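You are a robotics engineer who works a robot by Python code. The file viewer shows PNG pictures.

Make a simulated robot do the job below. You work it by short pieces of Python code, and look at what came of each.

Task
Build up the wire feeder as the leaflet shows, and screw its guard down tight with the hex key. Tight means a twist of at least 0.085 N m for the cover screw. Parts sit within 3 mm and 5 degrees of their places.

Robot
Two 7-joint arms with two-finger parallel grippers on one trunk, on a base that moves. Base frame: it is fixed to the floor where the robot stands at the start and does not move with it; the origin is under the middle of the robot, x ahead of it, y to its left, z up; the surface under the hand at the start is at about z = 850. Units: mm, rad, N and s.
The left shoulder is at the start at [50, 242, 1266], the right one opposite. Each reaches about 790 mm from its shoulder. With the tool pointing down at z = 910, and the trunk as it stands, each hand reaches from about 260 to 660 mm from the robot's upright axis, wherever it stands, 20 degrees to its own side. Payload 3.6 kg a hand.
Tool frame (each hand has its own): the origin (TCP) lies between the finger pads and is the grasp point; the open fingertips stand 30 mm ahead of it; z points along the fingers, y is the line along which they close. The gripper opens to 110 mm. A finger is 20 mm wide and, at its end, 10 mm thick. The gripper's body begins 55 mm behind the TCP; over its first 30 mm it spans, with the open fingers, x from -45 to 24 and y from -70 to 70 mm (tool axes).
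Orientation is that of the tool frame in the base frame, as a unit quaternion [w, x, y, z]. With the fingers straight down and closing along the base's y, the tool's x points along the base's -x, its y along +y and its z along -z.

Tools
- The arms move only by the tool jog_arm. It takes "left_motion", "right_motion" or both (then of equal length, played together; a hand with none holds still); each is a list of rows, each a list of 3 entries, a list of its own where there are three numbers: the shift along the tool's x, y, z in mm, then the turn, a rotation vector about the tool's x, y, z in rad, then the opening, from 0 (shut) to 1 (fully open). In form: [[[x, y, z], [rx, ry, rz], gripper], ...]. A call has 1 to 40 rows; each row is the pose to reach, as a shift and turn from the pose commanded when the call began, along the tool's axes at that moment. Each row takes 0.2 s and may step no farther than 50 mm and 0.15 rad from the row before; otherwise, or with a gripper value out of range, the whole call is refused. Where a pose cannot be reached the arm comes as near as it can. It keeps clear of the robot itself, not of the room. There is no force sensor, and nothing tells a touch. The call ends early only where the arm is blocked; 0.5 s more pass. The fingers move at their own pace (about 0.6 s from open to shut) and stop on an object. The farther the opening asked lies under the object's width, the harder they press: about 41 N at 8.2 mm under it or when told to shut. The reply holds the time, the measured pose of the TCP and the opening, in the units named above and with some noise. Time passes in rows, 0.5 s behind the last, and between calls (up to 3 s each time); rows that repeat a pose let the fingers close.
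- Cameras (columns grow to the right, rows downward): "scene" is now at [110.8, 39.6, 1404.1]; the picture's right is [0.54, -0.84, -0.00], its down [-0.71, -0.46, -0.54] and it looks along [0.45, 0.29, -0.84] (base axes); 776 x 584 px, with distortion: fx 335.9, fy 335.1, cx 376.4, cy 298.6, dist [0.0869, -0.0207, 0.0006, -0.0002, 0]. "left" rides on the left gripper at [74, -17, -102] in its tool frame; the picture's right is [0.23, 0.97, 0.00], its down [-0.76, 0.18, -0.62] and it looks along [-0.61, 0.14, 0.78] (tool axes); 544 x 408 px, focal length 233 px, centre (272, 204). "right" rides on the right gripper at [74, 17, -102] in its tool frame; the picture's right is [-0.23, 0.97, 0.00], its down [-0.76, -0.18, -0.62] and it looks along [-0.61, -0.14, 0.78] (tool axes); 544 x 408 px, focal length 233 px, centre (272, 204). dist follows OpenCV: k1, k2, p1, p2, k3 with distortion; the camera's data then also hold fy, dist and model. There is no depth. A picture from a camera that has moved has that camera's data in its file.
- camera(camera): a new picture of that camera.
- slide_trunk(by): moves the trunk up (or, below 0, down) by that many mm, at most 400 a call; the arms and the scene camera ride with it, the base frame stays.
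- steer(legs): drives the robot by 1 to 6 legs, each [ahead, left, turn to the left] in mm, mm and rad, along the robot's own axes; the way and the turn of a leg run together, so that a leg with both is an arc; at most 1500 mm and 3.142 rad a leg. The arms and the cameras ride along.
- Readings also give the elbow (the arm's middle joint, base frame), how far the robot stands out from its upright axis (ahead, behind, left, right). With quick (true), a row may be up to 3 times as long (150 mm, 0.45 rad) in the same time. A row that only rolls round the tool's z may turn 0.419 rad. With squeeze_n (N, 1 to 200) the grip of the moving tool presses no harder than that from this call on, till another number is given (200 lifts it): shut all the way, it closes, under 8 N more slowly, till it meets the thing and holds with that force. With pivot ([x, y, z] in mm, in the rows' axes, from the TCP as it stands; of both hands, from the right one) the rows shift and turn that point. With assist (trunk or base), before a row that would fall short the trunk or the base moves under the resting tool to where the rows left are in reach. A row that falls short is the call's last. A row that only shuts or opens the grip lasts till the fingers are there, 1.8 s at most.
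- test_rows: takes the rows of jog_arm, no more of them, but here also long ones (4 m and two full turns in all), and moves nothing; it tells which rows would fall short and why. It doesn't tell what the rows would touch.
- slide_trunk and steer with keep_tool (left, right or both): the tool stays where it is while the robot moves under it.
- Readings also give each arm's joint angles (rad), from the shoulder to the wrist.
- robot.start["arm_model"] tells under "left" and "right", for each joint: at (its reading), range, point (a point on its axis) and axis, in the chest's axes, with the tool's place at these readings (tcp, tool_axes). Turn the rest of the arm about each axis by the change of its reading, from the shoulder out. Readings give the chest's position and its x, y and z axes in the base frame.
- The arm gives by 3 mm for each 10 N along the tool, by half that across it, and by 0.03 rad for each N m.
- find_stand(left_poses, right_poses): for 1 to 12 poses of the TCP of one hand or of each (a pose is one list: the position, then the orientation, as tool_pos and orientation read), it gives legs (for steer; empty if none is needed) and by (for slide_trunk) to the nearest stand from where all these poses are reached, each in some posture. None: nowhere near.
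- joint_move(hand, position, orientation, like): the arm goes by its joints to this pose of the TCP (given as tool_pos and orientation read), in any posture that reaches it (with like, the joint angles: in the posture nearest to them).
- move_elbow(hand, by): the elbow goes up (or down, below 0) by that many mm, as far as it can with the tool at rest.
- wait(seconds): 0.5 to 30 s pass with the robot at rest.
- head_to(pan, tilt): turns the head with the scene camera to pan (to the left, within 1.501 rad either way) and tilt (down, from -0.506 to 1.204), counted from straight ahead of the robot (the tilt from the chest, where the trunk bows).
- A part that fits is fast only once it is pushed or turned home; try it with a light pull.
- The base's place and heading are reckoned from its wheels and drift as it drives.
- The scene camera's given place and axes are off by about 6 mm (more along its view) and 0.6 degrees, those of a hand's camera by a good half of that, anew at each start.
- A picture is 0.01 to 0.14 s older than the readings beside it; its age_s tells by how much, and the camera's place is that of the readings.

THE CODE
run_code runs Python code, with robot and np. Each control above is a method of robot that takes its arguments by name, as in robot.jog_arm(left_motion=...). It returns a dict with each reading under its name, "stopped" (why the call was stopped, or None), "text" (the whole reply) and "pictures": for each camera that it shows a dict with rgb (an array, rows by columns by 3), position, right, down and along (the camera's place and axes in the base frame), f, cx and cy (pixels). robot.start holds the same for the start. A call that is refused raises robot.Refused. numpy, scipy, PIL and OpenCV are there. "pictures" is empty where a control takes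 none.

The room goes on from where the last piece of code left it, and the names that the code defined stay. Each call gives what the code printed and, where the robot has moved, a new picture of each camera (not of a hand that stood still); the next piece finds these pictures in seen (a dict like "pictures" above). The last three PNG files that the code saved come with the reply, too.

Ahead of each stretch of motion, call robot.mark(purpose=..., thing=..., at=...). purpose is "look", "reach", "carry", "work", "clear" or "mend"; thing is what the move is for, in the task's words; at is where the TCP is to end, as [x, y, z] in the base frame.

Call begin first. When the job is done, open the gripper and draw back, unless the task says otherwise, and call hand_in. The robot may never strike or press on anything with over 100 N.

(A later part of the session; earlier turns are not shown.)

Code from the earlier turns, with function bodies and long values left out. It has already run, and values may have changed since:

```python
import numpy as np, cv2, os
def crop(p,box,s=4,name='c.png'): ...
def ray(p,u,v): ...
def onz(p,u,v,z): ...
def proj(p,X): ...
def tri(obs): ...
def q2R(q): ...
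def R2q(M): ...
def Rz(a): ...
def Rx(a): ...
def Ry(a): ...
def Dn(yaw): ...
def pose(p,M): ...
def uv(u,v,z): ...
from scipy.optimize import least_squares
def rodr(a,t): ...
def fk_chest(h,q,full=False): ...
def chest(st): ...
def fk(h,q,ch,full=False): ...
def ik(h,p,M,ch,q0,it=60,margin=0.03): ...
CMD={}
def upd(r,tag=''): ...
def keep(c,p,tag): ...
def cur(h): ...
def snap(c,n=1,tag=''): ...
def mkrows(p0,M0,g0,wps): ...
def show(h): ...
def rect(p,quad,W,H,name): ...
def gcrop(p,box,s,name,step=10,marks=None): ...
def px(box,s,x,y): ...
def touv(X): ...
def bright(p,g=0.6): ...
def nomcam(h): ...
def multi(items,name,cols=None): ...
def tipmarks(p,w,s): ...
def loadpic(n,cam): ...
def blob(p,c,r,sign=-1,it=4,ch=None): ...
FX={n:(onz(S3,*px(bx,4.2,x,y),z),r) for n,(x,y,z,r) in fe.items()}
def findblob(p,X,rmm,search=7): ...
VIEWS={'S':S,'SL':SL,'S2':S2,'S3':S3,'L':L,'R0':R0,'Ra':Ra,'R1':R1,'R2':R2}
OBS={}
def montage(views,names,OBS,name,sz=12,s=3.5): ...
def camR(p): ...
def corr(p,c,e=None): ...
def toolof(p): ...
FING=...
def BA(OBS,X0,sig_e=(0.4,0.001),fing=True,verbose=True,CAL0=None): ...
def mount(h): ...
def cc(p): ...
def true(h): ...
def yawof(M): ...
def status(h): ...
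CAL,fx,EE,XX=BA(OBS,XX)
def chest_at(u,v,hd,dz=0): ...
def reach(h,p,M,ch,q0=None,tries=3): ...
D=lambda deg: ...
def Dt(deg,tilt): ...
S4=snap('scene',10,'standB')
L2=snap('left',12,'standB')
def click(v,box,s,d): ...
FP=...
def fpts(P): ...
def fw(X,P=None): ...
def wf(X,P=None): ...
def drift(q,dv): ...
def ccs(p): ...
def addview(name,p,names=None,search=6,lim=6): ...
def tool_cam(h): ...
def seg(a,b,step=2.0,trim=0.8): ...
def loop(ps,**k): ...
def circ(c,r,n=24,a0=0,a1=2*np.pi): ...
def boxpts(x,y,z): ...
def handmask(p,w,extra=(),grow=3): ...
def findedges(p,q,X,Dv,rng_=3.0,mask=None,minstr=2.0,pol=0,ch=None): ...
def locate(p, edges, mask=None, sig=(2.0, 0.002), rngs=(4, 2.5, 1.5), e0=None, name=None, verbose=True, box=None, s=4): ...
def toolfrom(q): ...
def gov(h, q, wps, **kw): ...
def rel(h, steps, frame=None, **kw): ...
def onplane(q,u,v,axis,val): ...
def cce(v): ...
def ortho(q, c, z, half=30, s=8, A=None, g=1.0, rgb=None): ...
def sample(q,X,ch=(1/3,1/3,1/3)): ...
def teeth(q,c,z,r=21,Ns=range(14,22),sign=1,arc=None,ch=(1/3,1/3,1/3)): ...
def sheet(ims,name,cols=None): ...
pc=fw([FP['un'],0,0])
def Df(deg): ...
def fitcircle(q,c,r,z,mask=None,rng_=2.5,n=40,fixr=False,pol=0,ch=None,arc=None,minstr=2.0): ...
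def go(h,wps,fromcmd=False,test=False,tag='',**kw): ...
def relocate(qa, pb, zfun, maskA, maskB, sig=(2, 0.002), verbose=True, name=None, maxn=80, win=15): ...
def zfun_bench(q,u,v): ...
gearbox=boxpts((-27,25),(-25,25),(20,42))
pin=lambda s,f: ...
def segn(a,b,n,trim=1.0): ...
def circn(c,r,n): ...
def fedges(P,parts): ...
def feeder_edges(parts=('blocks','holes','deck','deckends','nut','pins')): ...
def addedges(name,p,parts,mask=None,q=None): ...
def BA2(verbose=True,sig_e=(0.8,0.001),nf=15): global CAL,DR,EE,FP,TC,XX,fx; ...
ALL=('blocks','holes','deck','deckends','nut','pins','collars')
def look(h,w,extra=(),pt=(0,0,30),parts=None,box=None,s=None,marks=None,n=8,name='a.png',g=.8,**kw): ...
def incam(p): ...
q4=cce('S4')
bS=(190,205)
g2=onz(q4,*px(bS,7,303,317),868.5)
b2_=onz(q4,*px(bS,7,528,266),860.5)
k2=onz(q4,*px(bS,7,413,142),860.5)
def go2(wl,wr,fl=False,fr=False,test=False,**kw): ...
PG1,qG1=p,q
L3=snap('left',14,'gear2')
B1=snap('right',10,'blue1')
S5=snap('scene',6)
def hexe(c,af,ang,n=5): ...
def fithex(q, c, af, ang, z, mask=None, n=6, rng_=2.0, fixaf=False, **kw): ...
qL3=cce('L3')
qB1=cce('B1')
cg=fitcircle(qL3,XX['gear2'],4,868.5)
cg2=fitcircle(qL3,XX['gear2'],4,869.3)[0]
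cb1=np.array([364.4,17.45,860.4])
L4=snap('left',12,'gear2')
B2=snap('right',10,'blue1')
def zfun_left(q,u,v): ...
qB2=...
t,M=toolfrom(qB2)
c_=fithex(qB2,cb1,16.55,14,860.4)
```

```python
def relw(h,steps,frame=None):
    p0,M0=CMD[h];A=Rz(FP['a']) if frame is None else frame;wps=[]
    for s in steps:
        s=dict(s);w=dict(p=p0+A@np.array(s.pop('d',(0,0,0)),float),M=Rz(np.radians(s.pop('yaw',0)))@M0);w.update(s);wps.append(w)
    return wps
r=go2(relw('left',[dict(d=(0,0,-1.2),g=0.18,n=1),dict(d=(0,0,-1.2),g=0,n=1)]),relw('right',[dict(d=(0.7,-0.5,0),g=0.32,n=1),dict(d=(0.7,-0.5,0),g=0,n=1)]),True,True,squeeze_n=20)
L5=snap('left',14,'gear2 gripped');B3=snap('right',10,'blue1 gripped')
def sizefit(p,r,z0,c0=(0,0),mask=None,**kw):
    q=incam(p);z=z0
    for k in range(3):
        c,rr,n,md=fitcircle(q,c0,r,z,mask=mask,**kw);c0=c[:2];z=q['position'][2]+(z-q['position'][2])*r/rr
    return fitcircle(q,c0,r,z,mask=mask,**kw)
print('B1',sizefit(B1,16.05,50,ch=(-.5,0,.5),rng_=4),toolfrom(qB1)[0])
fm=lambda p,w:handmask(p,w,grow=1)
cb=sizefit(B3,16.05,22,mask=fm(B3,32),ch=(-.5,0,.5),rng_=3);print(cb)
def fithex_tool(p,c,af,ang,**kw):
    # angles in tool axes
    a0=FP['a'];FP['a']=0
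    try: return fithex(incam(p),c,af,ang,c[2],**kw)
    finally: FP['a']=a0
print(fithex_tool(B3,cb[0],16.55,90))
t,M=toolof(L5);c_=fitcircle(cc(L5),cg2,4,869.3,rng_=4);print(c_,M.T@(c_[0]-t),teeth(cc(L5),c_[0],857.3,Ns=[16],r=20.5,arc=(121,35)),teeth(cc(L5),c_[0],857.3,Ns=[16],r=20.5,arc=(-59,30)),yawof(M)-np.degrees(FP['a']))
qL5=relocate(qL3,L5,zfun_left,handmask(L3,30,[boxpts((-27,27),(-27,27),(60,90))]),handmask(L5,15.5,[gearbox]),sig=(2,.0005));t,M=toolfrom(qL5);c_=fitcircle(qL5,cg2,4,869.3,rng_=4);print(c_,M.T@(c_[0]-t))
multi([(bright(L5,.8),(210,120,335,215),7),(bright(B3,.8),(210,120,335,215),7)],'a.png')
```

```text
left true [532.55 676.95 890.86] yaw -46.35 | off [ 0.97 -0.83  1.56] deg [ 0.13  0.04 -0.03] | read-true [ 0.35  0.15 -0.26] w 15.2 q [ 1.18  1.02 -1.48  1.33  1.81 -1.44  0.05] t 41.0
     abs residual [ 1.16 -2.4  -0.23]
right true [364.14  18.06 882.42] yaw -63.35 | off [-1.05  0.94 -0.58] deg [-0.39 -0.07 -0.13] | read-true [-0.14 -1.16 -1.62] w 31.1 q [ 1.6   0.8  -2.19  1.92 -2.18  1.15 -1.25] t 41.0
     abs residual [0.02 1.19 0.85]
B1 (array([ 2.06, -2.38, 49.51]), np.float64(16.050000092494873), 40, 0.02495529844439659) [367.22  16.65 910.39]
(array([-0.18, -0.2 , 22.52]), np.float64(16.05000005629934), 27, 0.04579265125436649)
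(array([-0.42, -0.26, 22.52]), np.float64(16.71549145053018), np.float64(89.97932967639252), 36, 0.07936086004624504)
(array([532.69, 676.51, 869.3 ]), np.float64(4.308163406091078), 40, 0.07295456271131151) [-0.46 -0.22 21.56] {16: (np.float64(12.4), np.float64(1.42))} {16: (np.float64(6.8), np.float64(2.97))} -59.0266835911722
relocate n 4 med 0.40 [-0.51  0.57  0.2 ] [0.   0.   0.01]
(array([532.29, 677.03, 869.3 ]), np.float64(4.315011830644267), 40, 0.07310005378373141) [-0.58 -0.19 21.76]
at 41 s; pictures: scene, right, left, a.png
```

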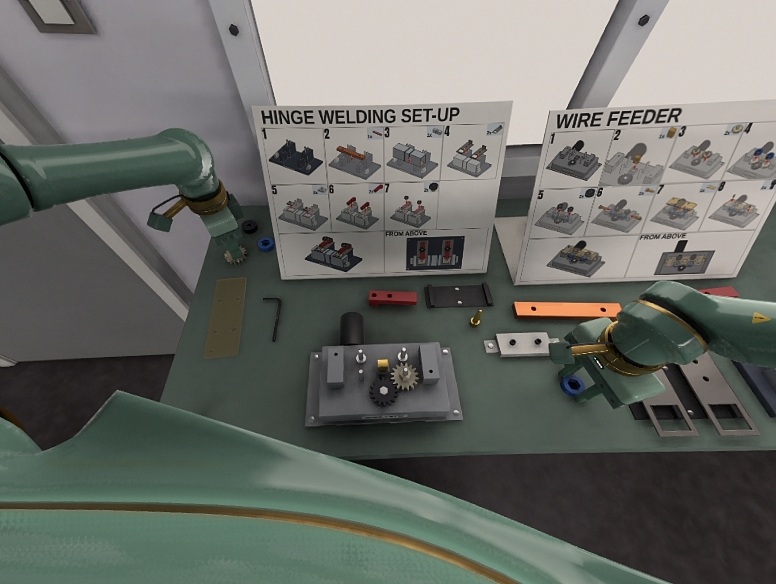

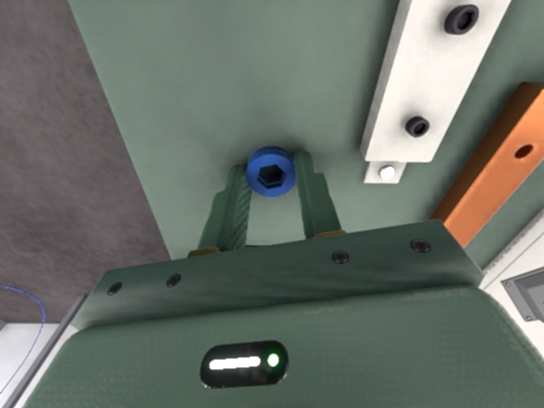

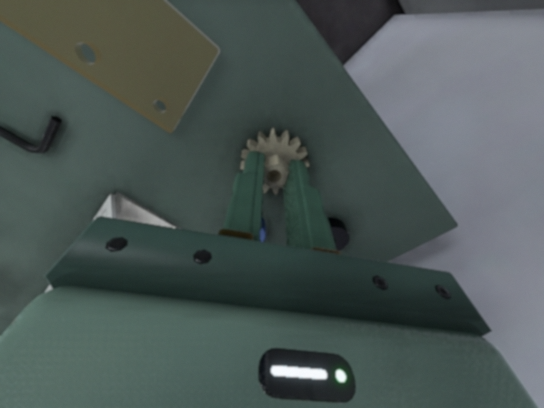

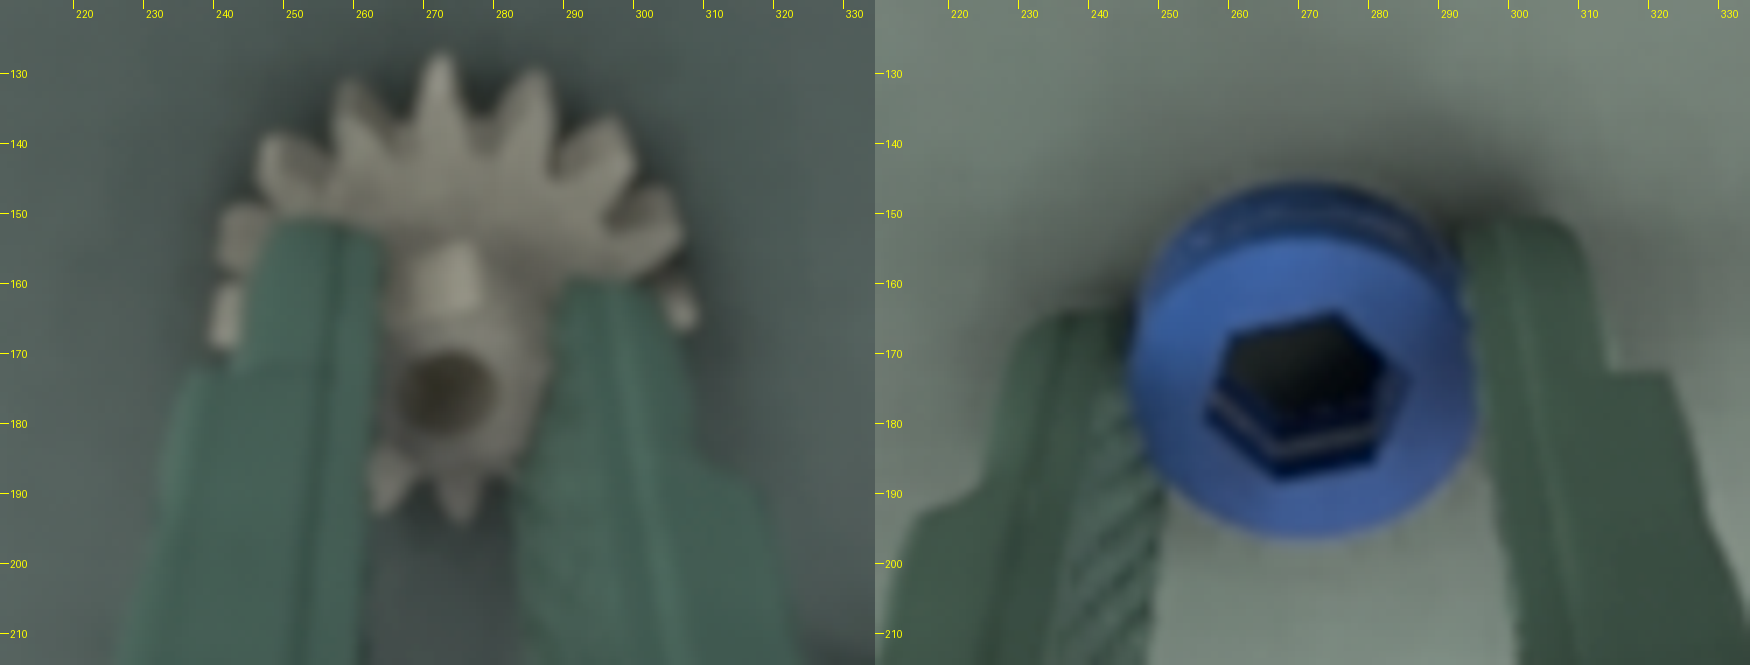

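```python
bfoot=np.array([-0.25,-0.22,32.4]);g2foot=np.array([-0.5,-0.2,39.6]);Mg2=Df(-70.15)
tgt=fw(pin(1,-1)+[0,0,7])-Mg2@g2foot
robot.mark(purpose='carry',thing='second gear',at=[float(a) for a in fw(pin(1,-1)*[1,1,0]+[0,0,930])])
tl,_=true('left');tr,_=true('right')
wl=[dict(p=tl+[0,0,22],n=1),dict(p=uv(630,545,955),n=2),dict(p=uv(530,510,985),v=40),dict(p=tgt+[0,0,12]+uv(25,35,0),M=Mg2,v=40),dict(p=tgt+[0,0,4],n=2),dict(p=tgt,n=1)]
wr=[dict(p=tr+[0,0,20],n=1),dict(p=fw([-20,-230,970]),M=Df(-60),v=25)]
go2(wl,wr,test=True);r=go2(wl,wr)
L6,qL6=look('left',15.2,[gearbox],g2foot,box=(170,0,400,230),s=6,n=14,marks=fedges(FP,ALL)[0],sig=(2,.002))
```

```text
[15, 6] every row is in reach
left true [294.7  358.16 970.92] yaw -57.46 | off [-2.23 -0.58 -0.93] deg [-0.12 -0.11  0.01] | read-true [ 1.2   1.44 -0.72] w 15.2 q [ 1.35  0.54 -1.7   2.31  1.78 -1.86  1.5 ] t 44.3
     abs residual [-0.69 -3.04 -0.26]
right true [350.19  97.5  972.56] yaw -47.27 | off [-1.41 -2.33  2.56] deg [0.41 0.27 0.05] | read-true [-0.89  0.6  -1.46] w 31.1 q [ 1.79  0.67 -2.11  2.12 -2.09  1.32 -1.35] t 44.3
     abs residual [-1.05 -0.78  3.12]
locate: n 155 med|r| 0.14 e [-0.33  0.18 -0.93] [-0.09 -0.22  0.14]
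point in feeder frame [-18.41  33.9  930.68] yaw rel -70.00 lean [ 0.29 -0.27]
at 44 s; pictures: scene, right, left, a.png
```

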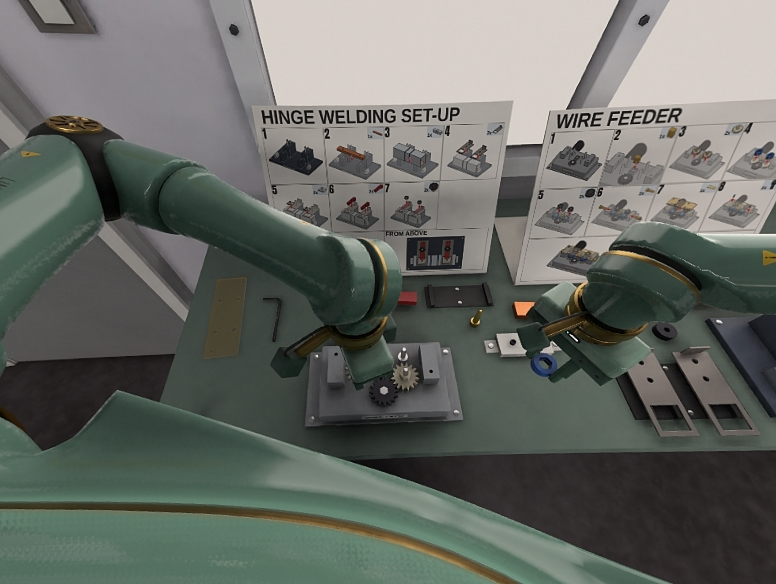

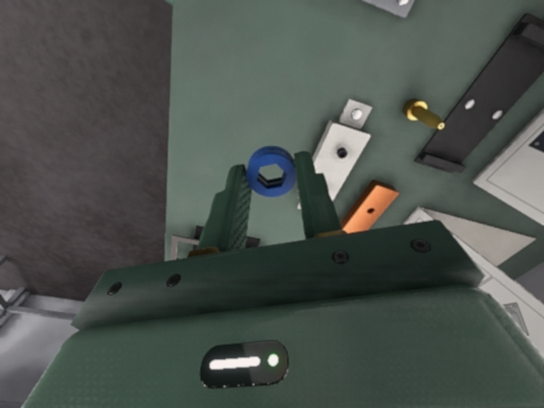

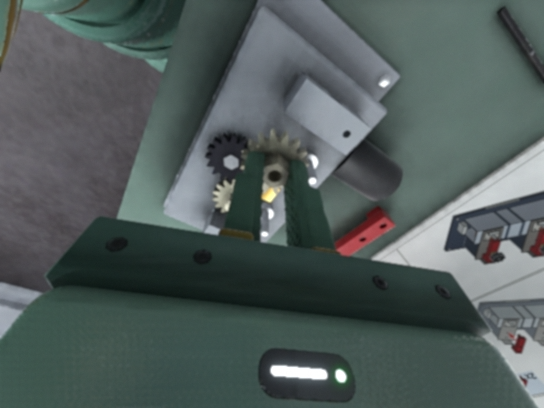

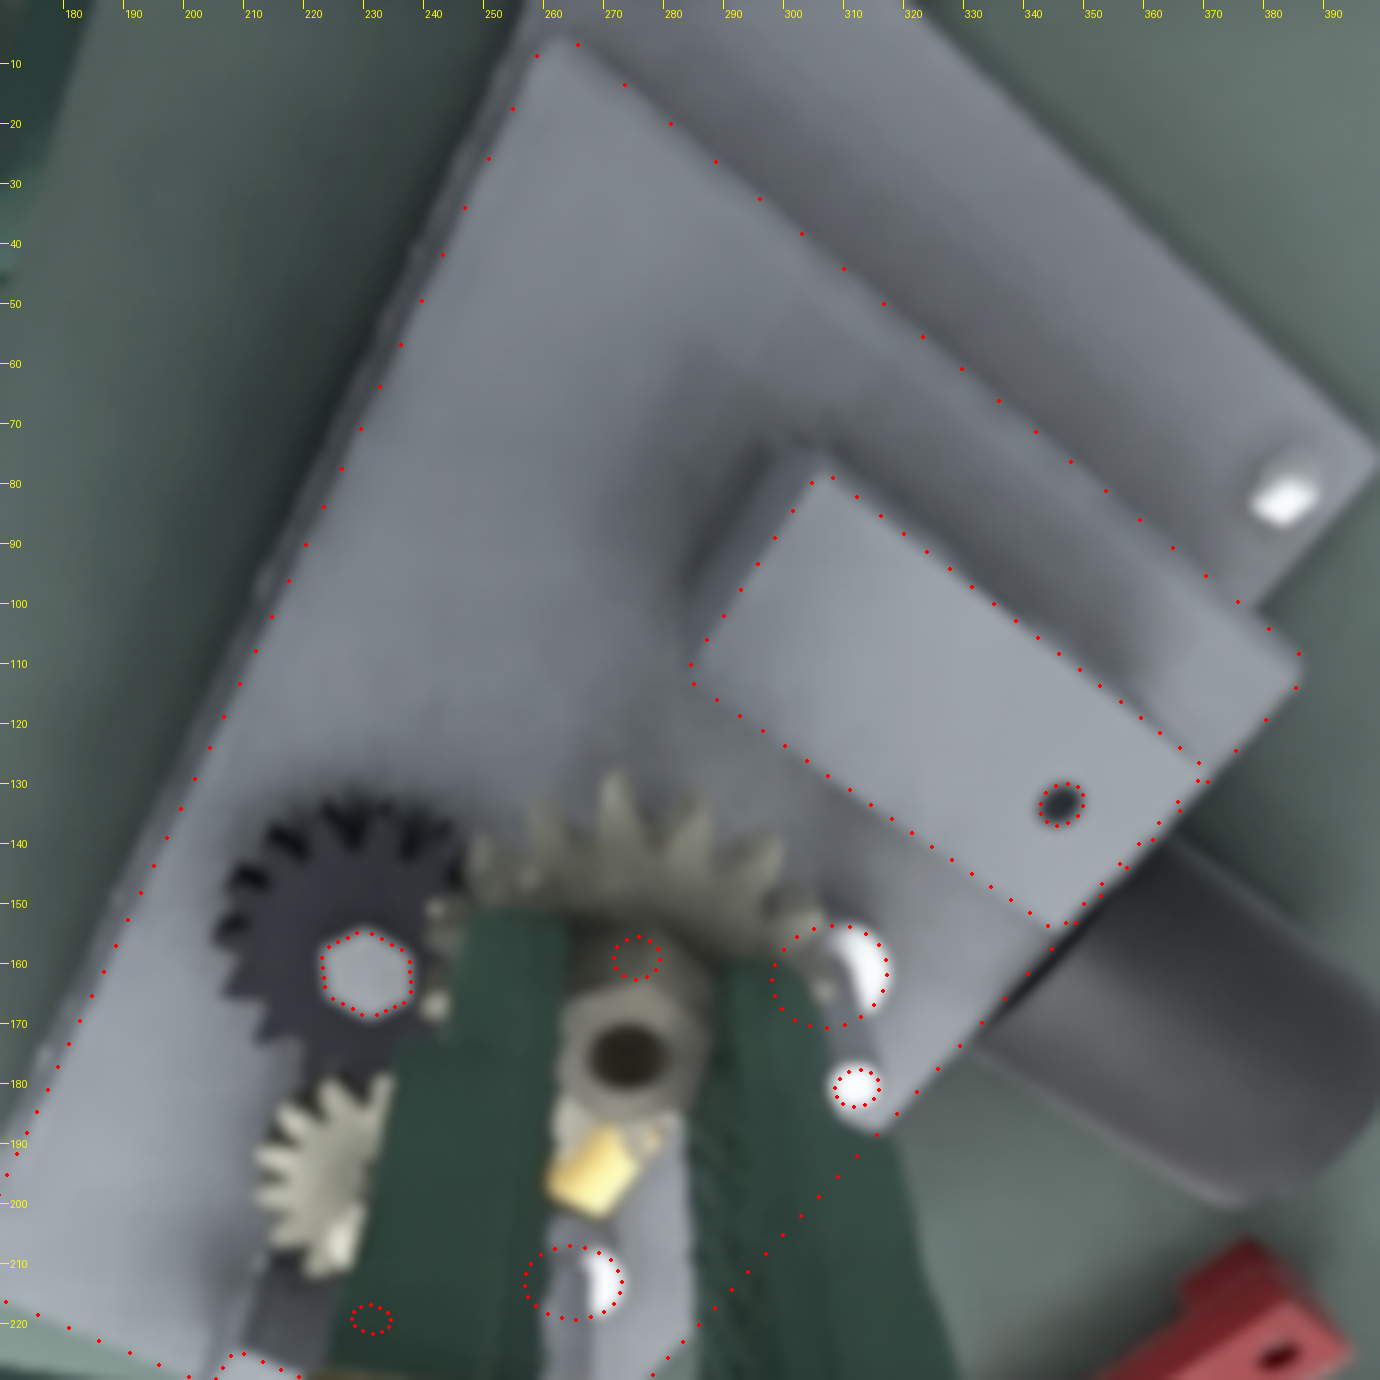

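```python
addedges('L6',L6,ALL,handmask(L6,15.2,[gearbox]));addview('L6',L6,['r1']);addview('L5',L5,[]);
BA2(False);print(CAL['left'][:3],np.degrees(CAL['left'][3:]),EE['L6'],EE['L3'],XX['gear2'])
qL3=cce('L3');qL5=relocate(qL3,L5,zfun_left,handmask(L3,30,[boxpts((-27,27),(-27,27),(60,90))]),handmask(L5,15.5,[gearbox]),sig=(2,.0005));t,M=toolfrom(qL5)
zt=t[2]-(XX['gear2'][2]+868.7)/2;cb=fitcircle(incam(L6),(-.5,0),4,zt);print(cb)
g2foot=cb[0]+[0,0,18]
qL6=locate(L6,feeder_edges(ALL),handmask(L6,15.2,[gearbox]),sig=(2,.001))
tgt=fw(pin(1,-1)+[0,0,2.2])-Mg2@g2foot
r=gov('left',qL6,[dict(p=tgt,M=Mg2,n=2)])
p,q=look('left',15.2,[gearbox],g2foot,n=12)
```

```text
[-1.17  0.44 -0.12] [ 0.03 -0.05 -0.01] [ 0.31  0.04 -0.44 -0.   -0.    0.  ] [ 0.19 -1.21  0.64 -0.   -0.   -0.  ] [531.2  677.14 870.41]
relocate n 4 med 0.43 [-0.34 -0.07  0.53] [0.   0.   0.01]
(array([-0.52,  0.25, 21.84]), np.float64(4.022765294547106), 40, 0.025835252623283678)
locate: n 155 med|r| 0.14 e [ 0.41  0.03 -0.38] [-0.01 -0.03  0.07]
left true [296.55 359.66 969.54] yaw -57.48 | off [-0.1   1.13  1.91] deg [-0.05 -0.21 -0.01] | read-true [ 1.35  0.54 -1.54] w 15.2 q [ 1.34  0.55 -1.7   2.3   1.77 -1.86  1.49] t 45.0
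     abs residual [-0.25 -1.84  1.31] [-0.33 -0.34  0.14]
locate: n 152 med|r| 0.12 e [ 0.18 -1.09 -1.37] [-0.02 -0.01  0.09]
point in feeder frame [-16.17  33.99 928.37] yaw rel -70.01 lean [ 0.2  -0.12]
at 45 s; pictures: scene
```

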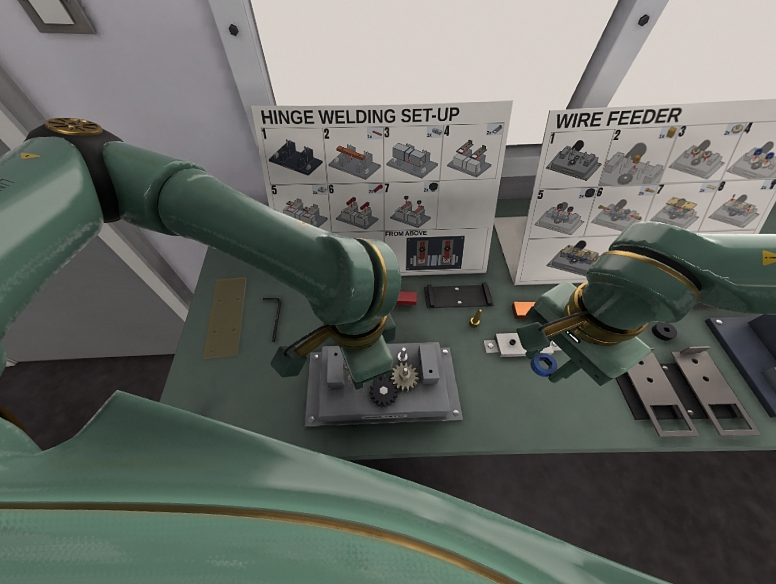

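```python
r=rel('left',[dict(d=(-0.3,0,-8.5),n=2)])
p,q=look('left',15.2,[gearbox],g2foot,n=10,box=(200,110,340,220),s=9);t,M=toolfrom(q);f_=wf(t+M@g2foot)
print(fitcircle(incam(p),(-.5,0),4,zt))
if f_[2]<922.5:
    r=rel('left',[dict(d=(-16.5-f_[0],34-f_[1],901-f_[2]),n=2),dict(d=(-16.5-f_[0],34-f_[1],889-f_[2]),n=3)])
    p,q=look('left',15.2,[gearbox],g2foot,box=(190,100,340,220),s=9,n=10,name='b.png')
```

```text
left true [296.96 358.12 959.55] yaw -57.61 | off [ 0.6  -0.34  0.42] deg [ 0.05 -0.11 -0.13] | read-true [-1.16  0.48  0.55] w 15.2 q [ 1.32  0.54 -1.71  2.29  1.74 -1.85  1.48] t 46.0
     abs residual [ 0.47 -3.35 -0.18] [-0.23 -0.24  0.02]
locate: n 147 med|r| 0.13 e [-0.34 -0.51  0.19] [-0.01  0.    0.11]
point in feeder frame [-16.56  33.21 919.92] yaw rel -70.12 lean [0.11 0.02]
(array([-0.52,  0.28, 21.84]), np.float64(4.038372932670563), 40, 0.038582131876481185)
left true [296.86 359.76 930.2 ] yaw -57.52 | off [0.62 0.51 1.98] deg [-0.2  -0.12 -0.05] | read-true [ 1.74 -0.16 -0.7 ] w 15.2 q [ 1.24  0.55 -1.73  2.24  1.63 -1.82  1.42] t 47.3
     abs residual [ 0.56 -2.66  1.37] [-0.48 -0.25  0.11]
locate: n 120 med|r| 0.14 e [ 0.01 -1.13 -0.47] [-0.21 -0.02  0.1 ]
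point in feeder frame [-16.2   33.47 890.1 ] yaw rel -70.04 lean [ 0.04 -0.43]
at 47 s; pictures: scene, left, a.png, b.png
```

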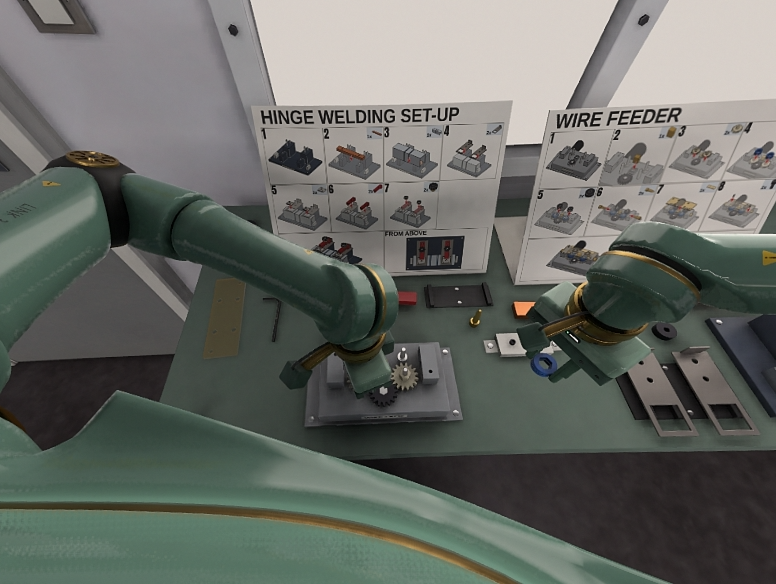

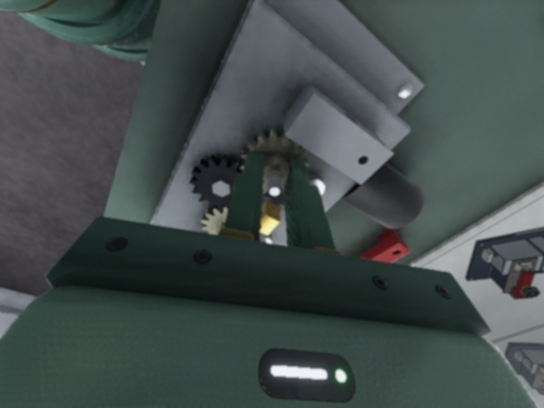

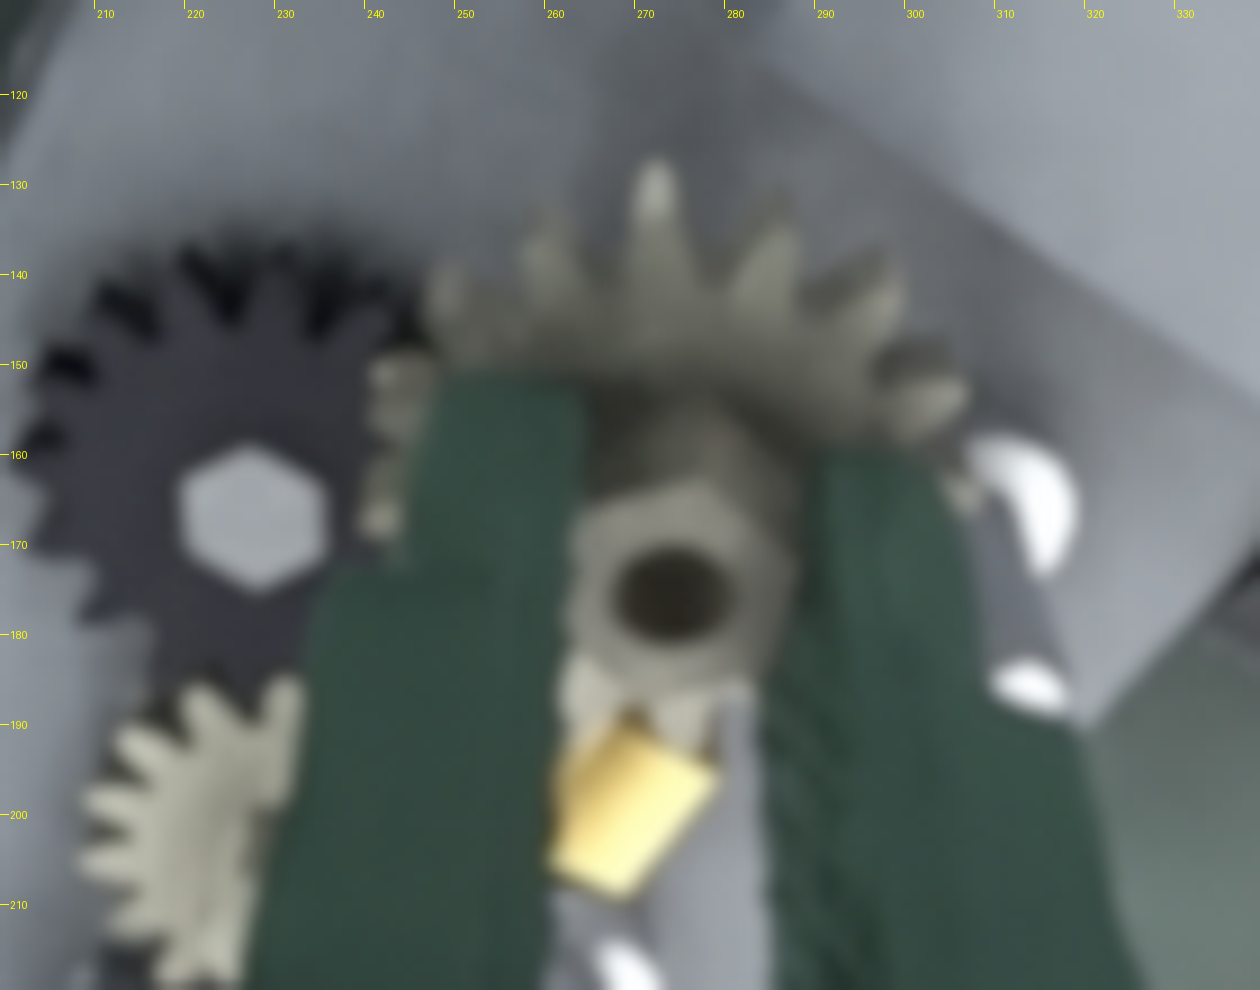

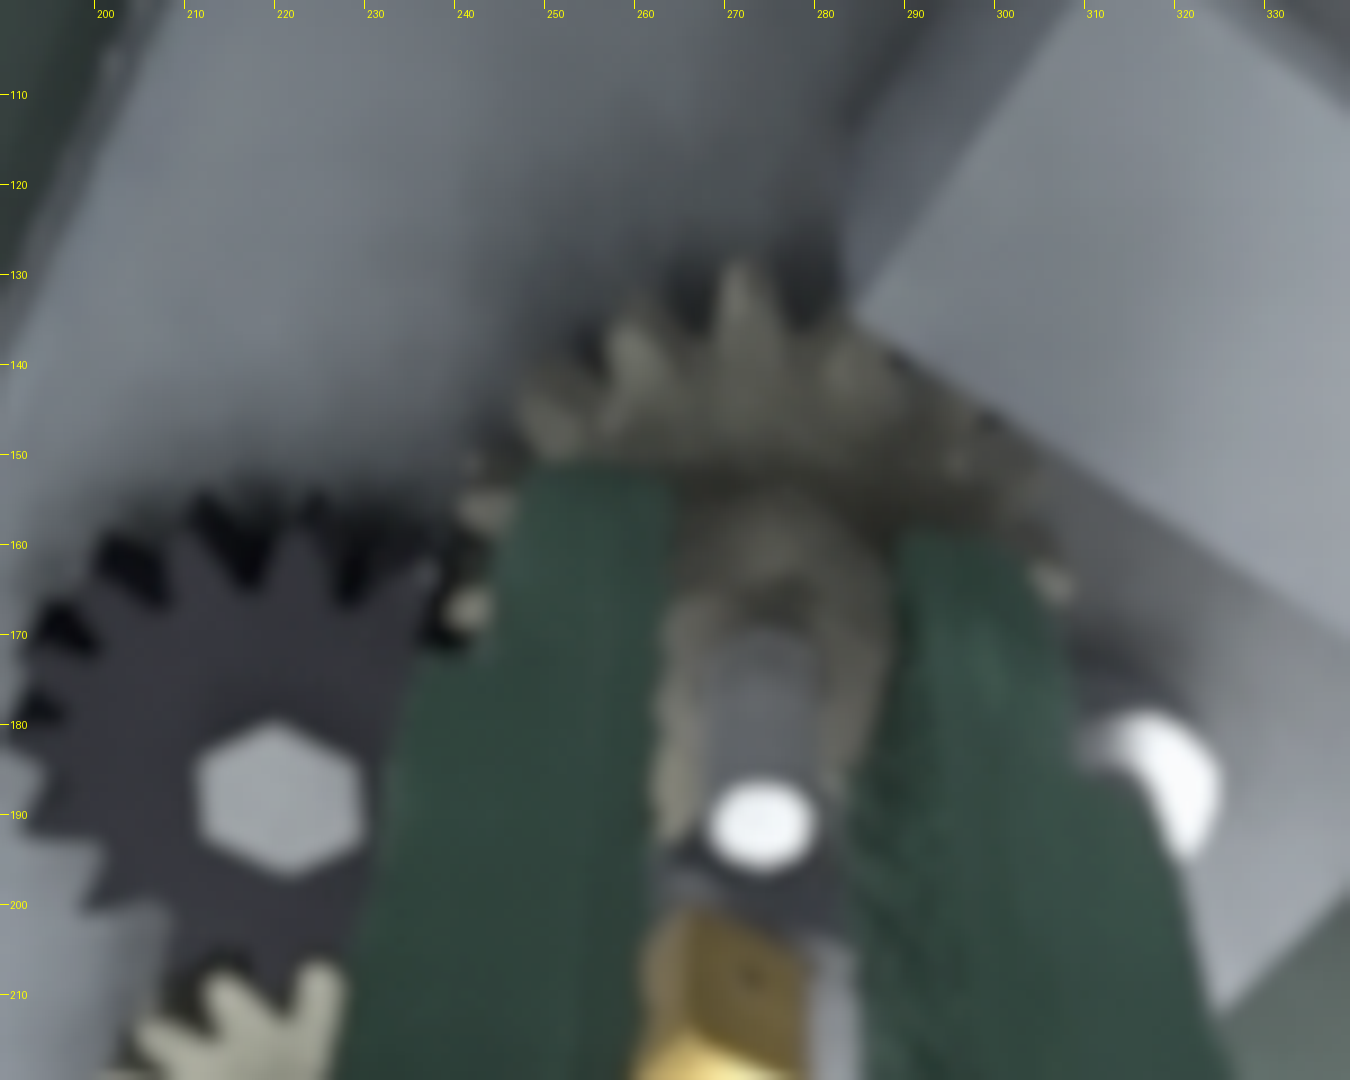

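```python
q4=cce('S4');ql=cce('L2')
gcrop(bright(L2,.8),(240,130,330,250),9,'a.png');gcrop(bright(S5,.8),(120,90,320,290),6,'b.png')
def planeof(q,a,b):
    o,d1=ray(q,*a);_,d2=ray(q,*b);n=np.cross(d1,d2);return o,n/np.linalg.norm(n)
o,n=planeof(q4,(281,279),(251,106))
for a in [(270,141),(272.7,180),(275.5,235)]:
    o2,d2=ray(ql,*a);print(touv(o2+d2*((o-o2)@n)/(d2@n)))
addview('S4',S4,['blue2'],search=3,lim=3);print(touv(onz(q4,*px(bS,7,528,266),861.5)),touv(onz(ql,*px((270,140),12,262,466),861.5)))
```

```text
[603.99 441.1  849.13]
[652.53 441.29 928.49]
[ 707.09  440.07 1028.32]
[696.46 481.41 861.5 ] [695.47 480.28 861.5 ]
at 47 s; pictures: a.png, b.png
```

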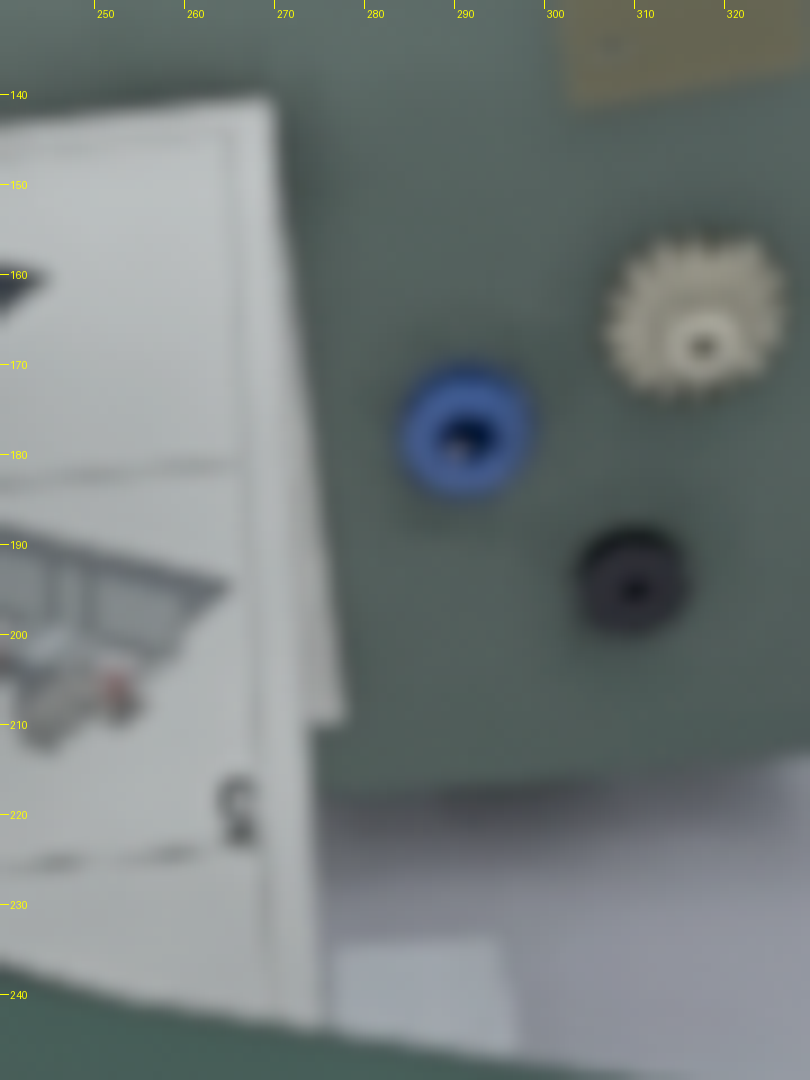

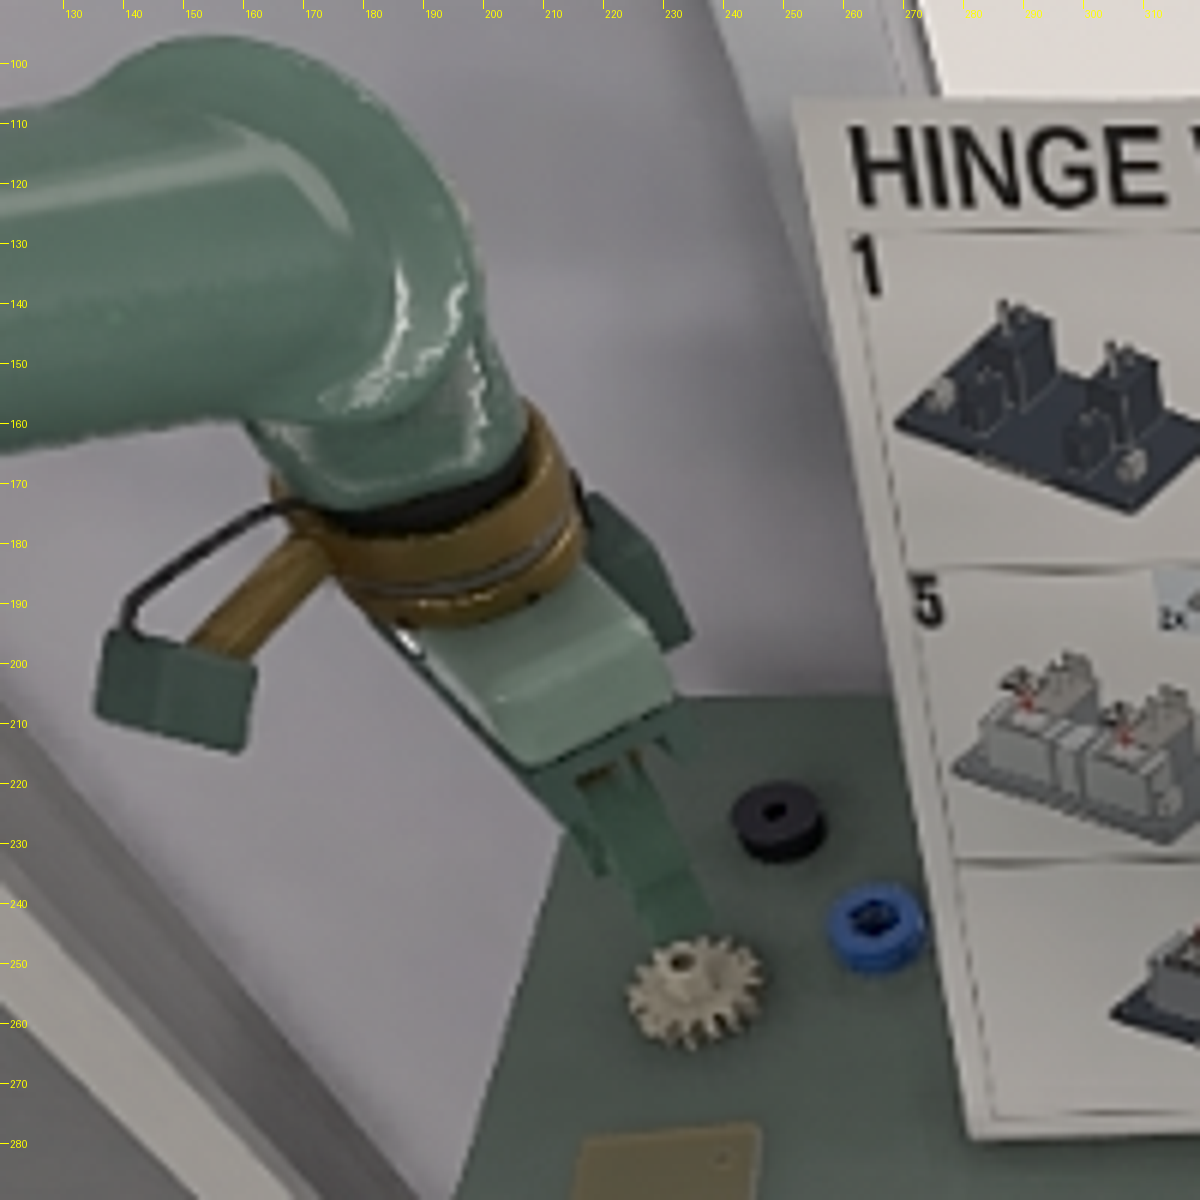

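```python
robot.mark(purpose='clear',thing='second gear',at=[float(a) for a in fw([-16.5,34,980])])
r=rel('left',[dict(d=(0,0,1),g=0.14,n=1),dict(d=(0,0,1.5),g=0.23,n=1),dict(d=(0,0,3),g=0.24,n=1),dict(d=(0,0,30),n=1),dict(d=(0,0,50),g=0.32,n=1)])
PG2,qG2=look('left',35,box=(170,60,370,230),s=7,n=12)
qG1=cce('PG1')
print(fithex(qG1,fw([-16.5,-34,0]),16,31.5,908.8,minstr=1),teeth(qG1,fw([-16.5,-34,0]),896.8,Ns=[16],r=20.5,arc=(90,90)))
print(fithex(qG2,fw([-16.5,34,0]),16,-10,908.8,minstr=1),teeth(qG2,fw([-16.5,34,0]),896.8,Ns=[16],r=20.5),teeth(qG2,pc,896.8,Ns=[16],r=20.5,sign=-1))
sheet([ortho(qG1,fw([-16.5,-34,0]),908.8,25,14),ortho(qG2,fw([-16.5,34,0]),908.8,25,14)],'b.png')
```

```text
left true [295.32 359.9  977.98] yaw -57.56 | off [-0.92  0.64 -0.24] deg [ 0.35  0.11 -0.08] | read-true [ 0.88  0.2  -1.18] w 35.4 q [ 1.36  0.55 -1.69  2.31  1.81 -1.88  1.51] t 49.2
     abs residual [-1.09 -2.27 -0.85] [ 0.07 -0.02  0.07]
locate: n 201 med|r| 0.16 e [-0.   -0.52 -0.54] [-0.04 -0.02  0.17]
point in feeder frame [-17.84  35.75 947.49] yaw rel -70.00 lean [-0.02  0.32]
(array([312.68, 291.35, 908.8 ]), np.float64(16.164014362687595), np.float64(33.0365183194575), 34, 0.17279121064576788) {16: (np.float64(25.7), np.float64(8.79))}
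(array([296.81, 358.37, 908.8 ]), np.float64(15.581513773801865), np.float64(-9.722446071658007), 32, 0.136780572678361) {16: (np.float64(22.6), np.float64(-9.28))} {16: (np.float64(2.3), np.float64(-1.62))}
at 49 s; pictures: scene, left, a.png, b.png
```

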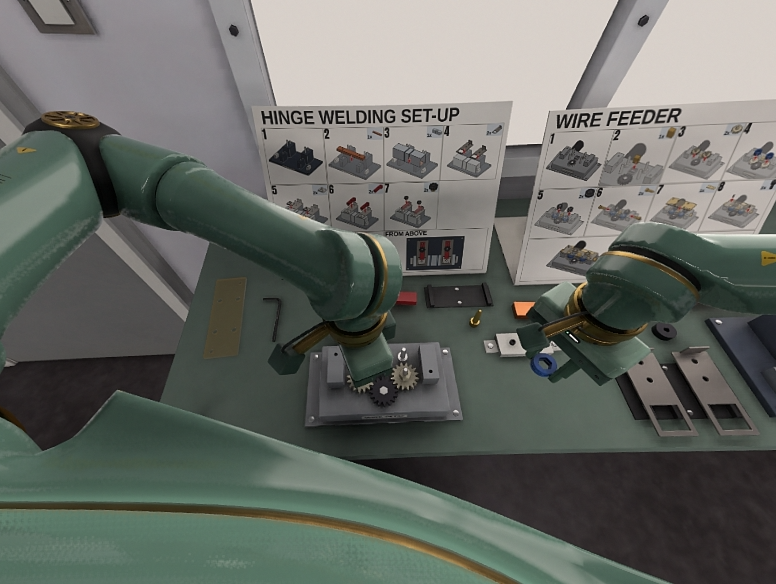

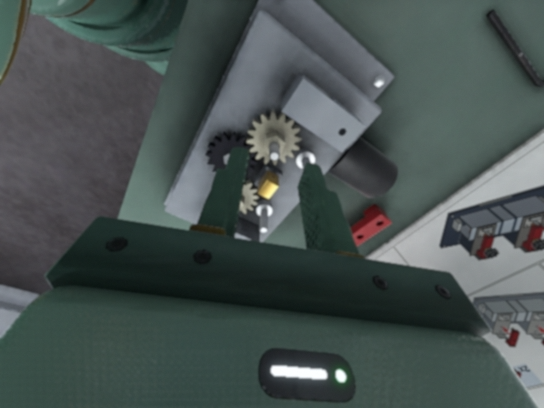

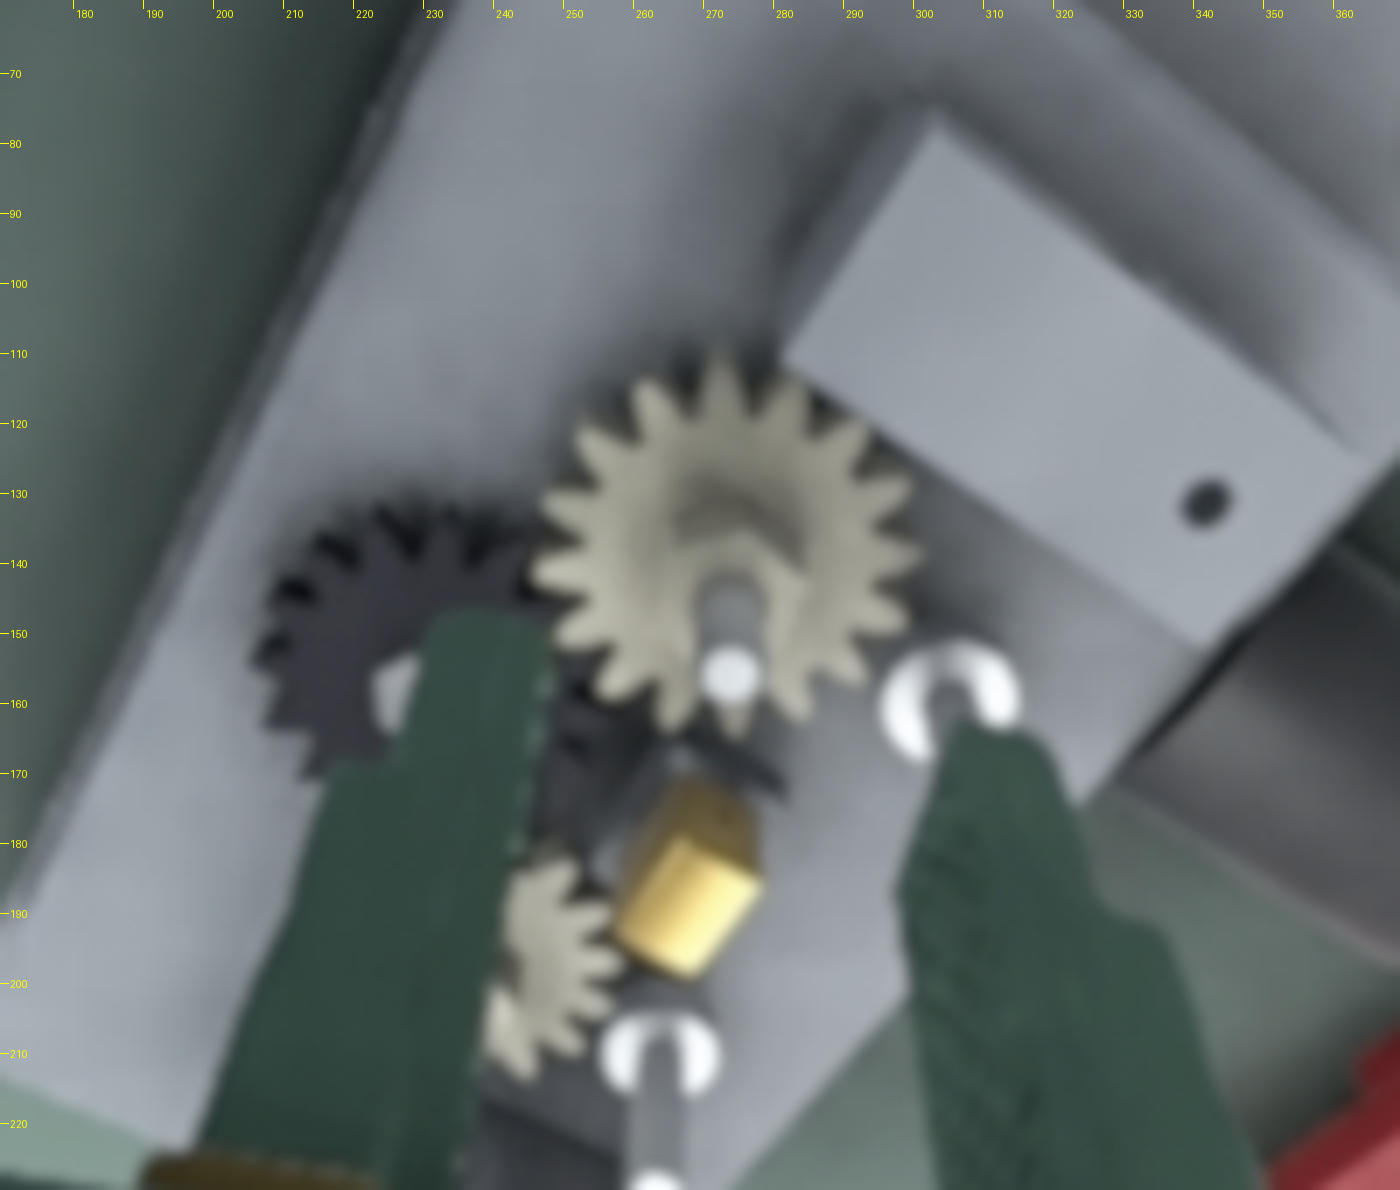

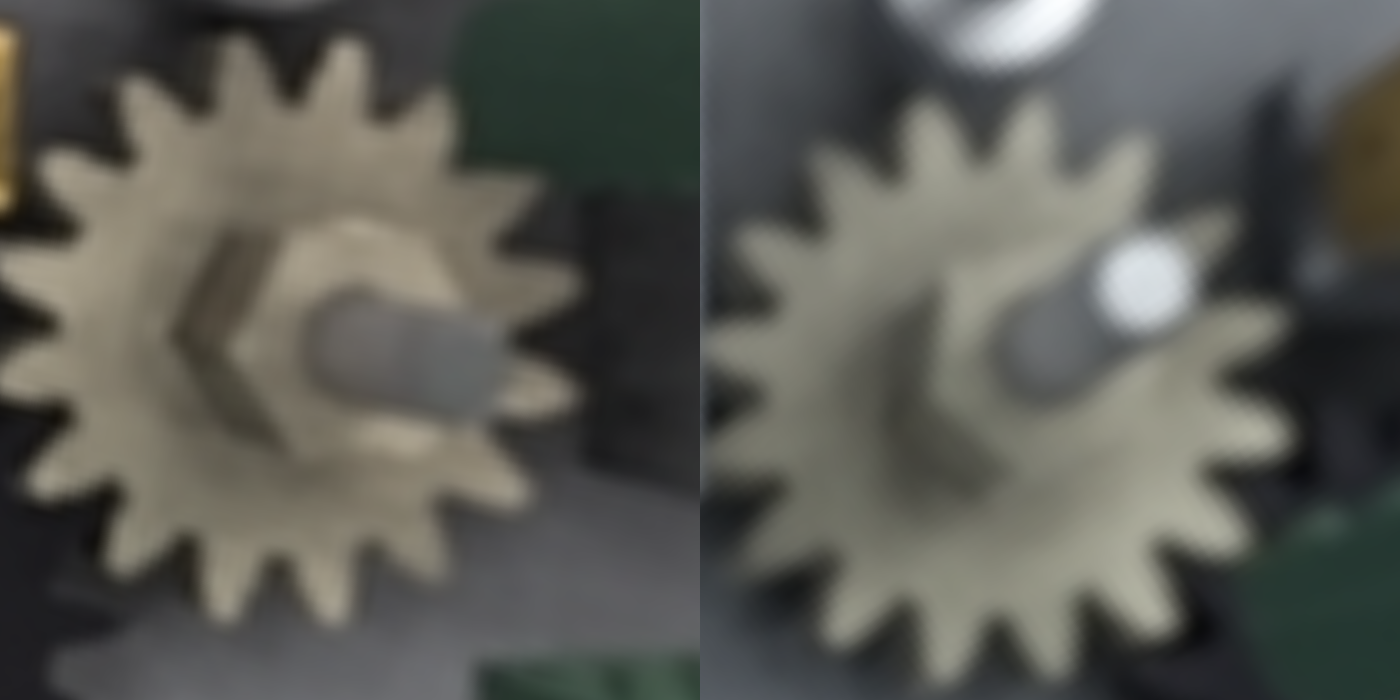

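```python
def Dl(deg,lean): return Df(deg)@Ry(np.radians(lean))   # lean<0: the hand leans toward its camera side
print(Rz(-FP['a'])@Dl(-90,-12))
b2c=uv(696,481,861.3);Mb2=Dl(-103.5,-12)
gp_=np.array([1.0,0,27.])  # grip point in the tool
hov=b2c+[0,0,28]-Mb2@gp_
Mb=Df(-58.7);tgt=fw([-16.5,-34,913])-Mb@bfoot
wl=[dict(p=uv(450,440,1000),M=Dl(-85,-5),g=0.4,v=45),dict(p=uv(580,520,975),M=Mb2,v=45),dict(p=hov+uv(-25,18,22),v=40,g=0.42),dict(p=hov,n=3)]
wr=[dict(p=fw([-18,-170,975]),n=3),dict(p=fw([-16.5,-60,975]),M=Mb,v=35),dict(p=fw([-16.5,-34,968]),n=2),dict(p=tgt+[0,0,8],n=2),dict(p=tgt,n=2)]
go2(wl,wr,test=True)
robot.mark(purpose='carry',thing='first blue roll (right hand); left hand reaches for the second',at=[float(a) for a in fw([-16.5,-34,929])])
r=go2(wl,wr)
bluebox=boxpts((-18,18),(-17,17),(21,34))
PARTS=('blocks','holes','deck','deckends','nut','pins','collars')
B4,qB4=look('right',31,[bluebox],bfoot,box=(190,90,350,220),s=8,n=10)
L7=snap('left',14,'blue2');gcrop(bright(L7,.8),(190,90,350,220),8,'b.png')
```

```text
[[-0.    1.    0.  ]
 [ 0.98  0.   -0.21]
 [-0.21  0.   -0.98]]
[14, 13] every row is in reach
left true [570.33 629.49 916.48] yaw -90.89 | off [ 0.3  -0.38  0.56] deg [-0.24  0.14 -0.01] | read-true [ 1.07 -0.49 -0.68] w 46.2 q [ 1.19  0.91 -1.35  1.16  2.02 -1.49 -0.85] t 52.5
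     abs residual [-1.1  -2.25  0.14]
right true [315.85 294.05 945.39] yaw -46.20 | off [ 3.85  1.87 -0.01] deg [-0.02 -0.25 -0.12] | read-true [-0.25  0.55  0.31] w 31.1 q [ 1.62  0.06 -1.98  1.89 -2.15  1.41 -0.98] t 52.5
     abs residual [1.79 1.53 2.08]
locate: n 149 med|r| 0.14 e [-0.41  0.1   0.88] [-0.01  0.13 -0.02]
point in feeder frame [-12.91 -32.83 913.79] yaw rel -58.84 lean [ 0.11 -0.05]
at 52 s; pictures: scene, right, left, a.png, b.png
```

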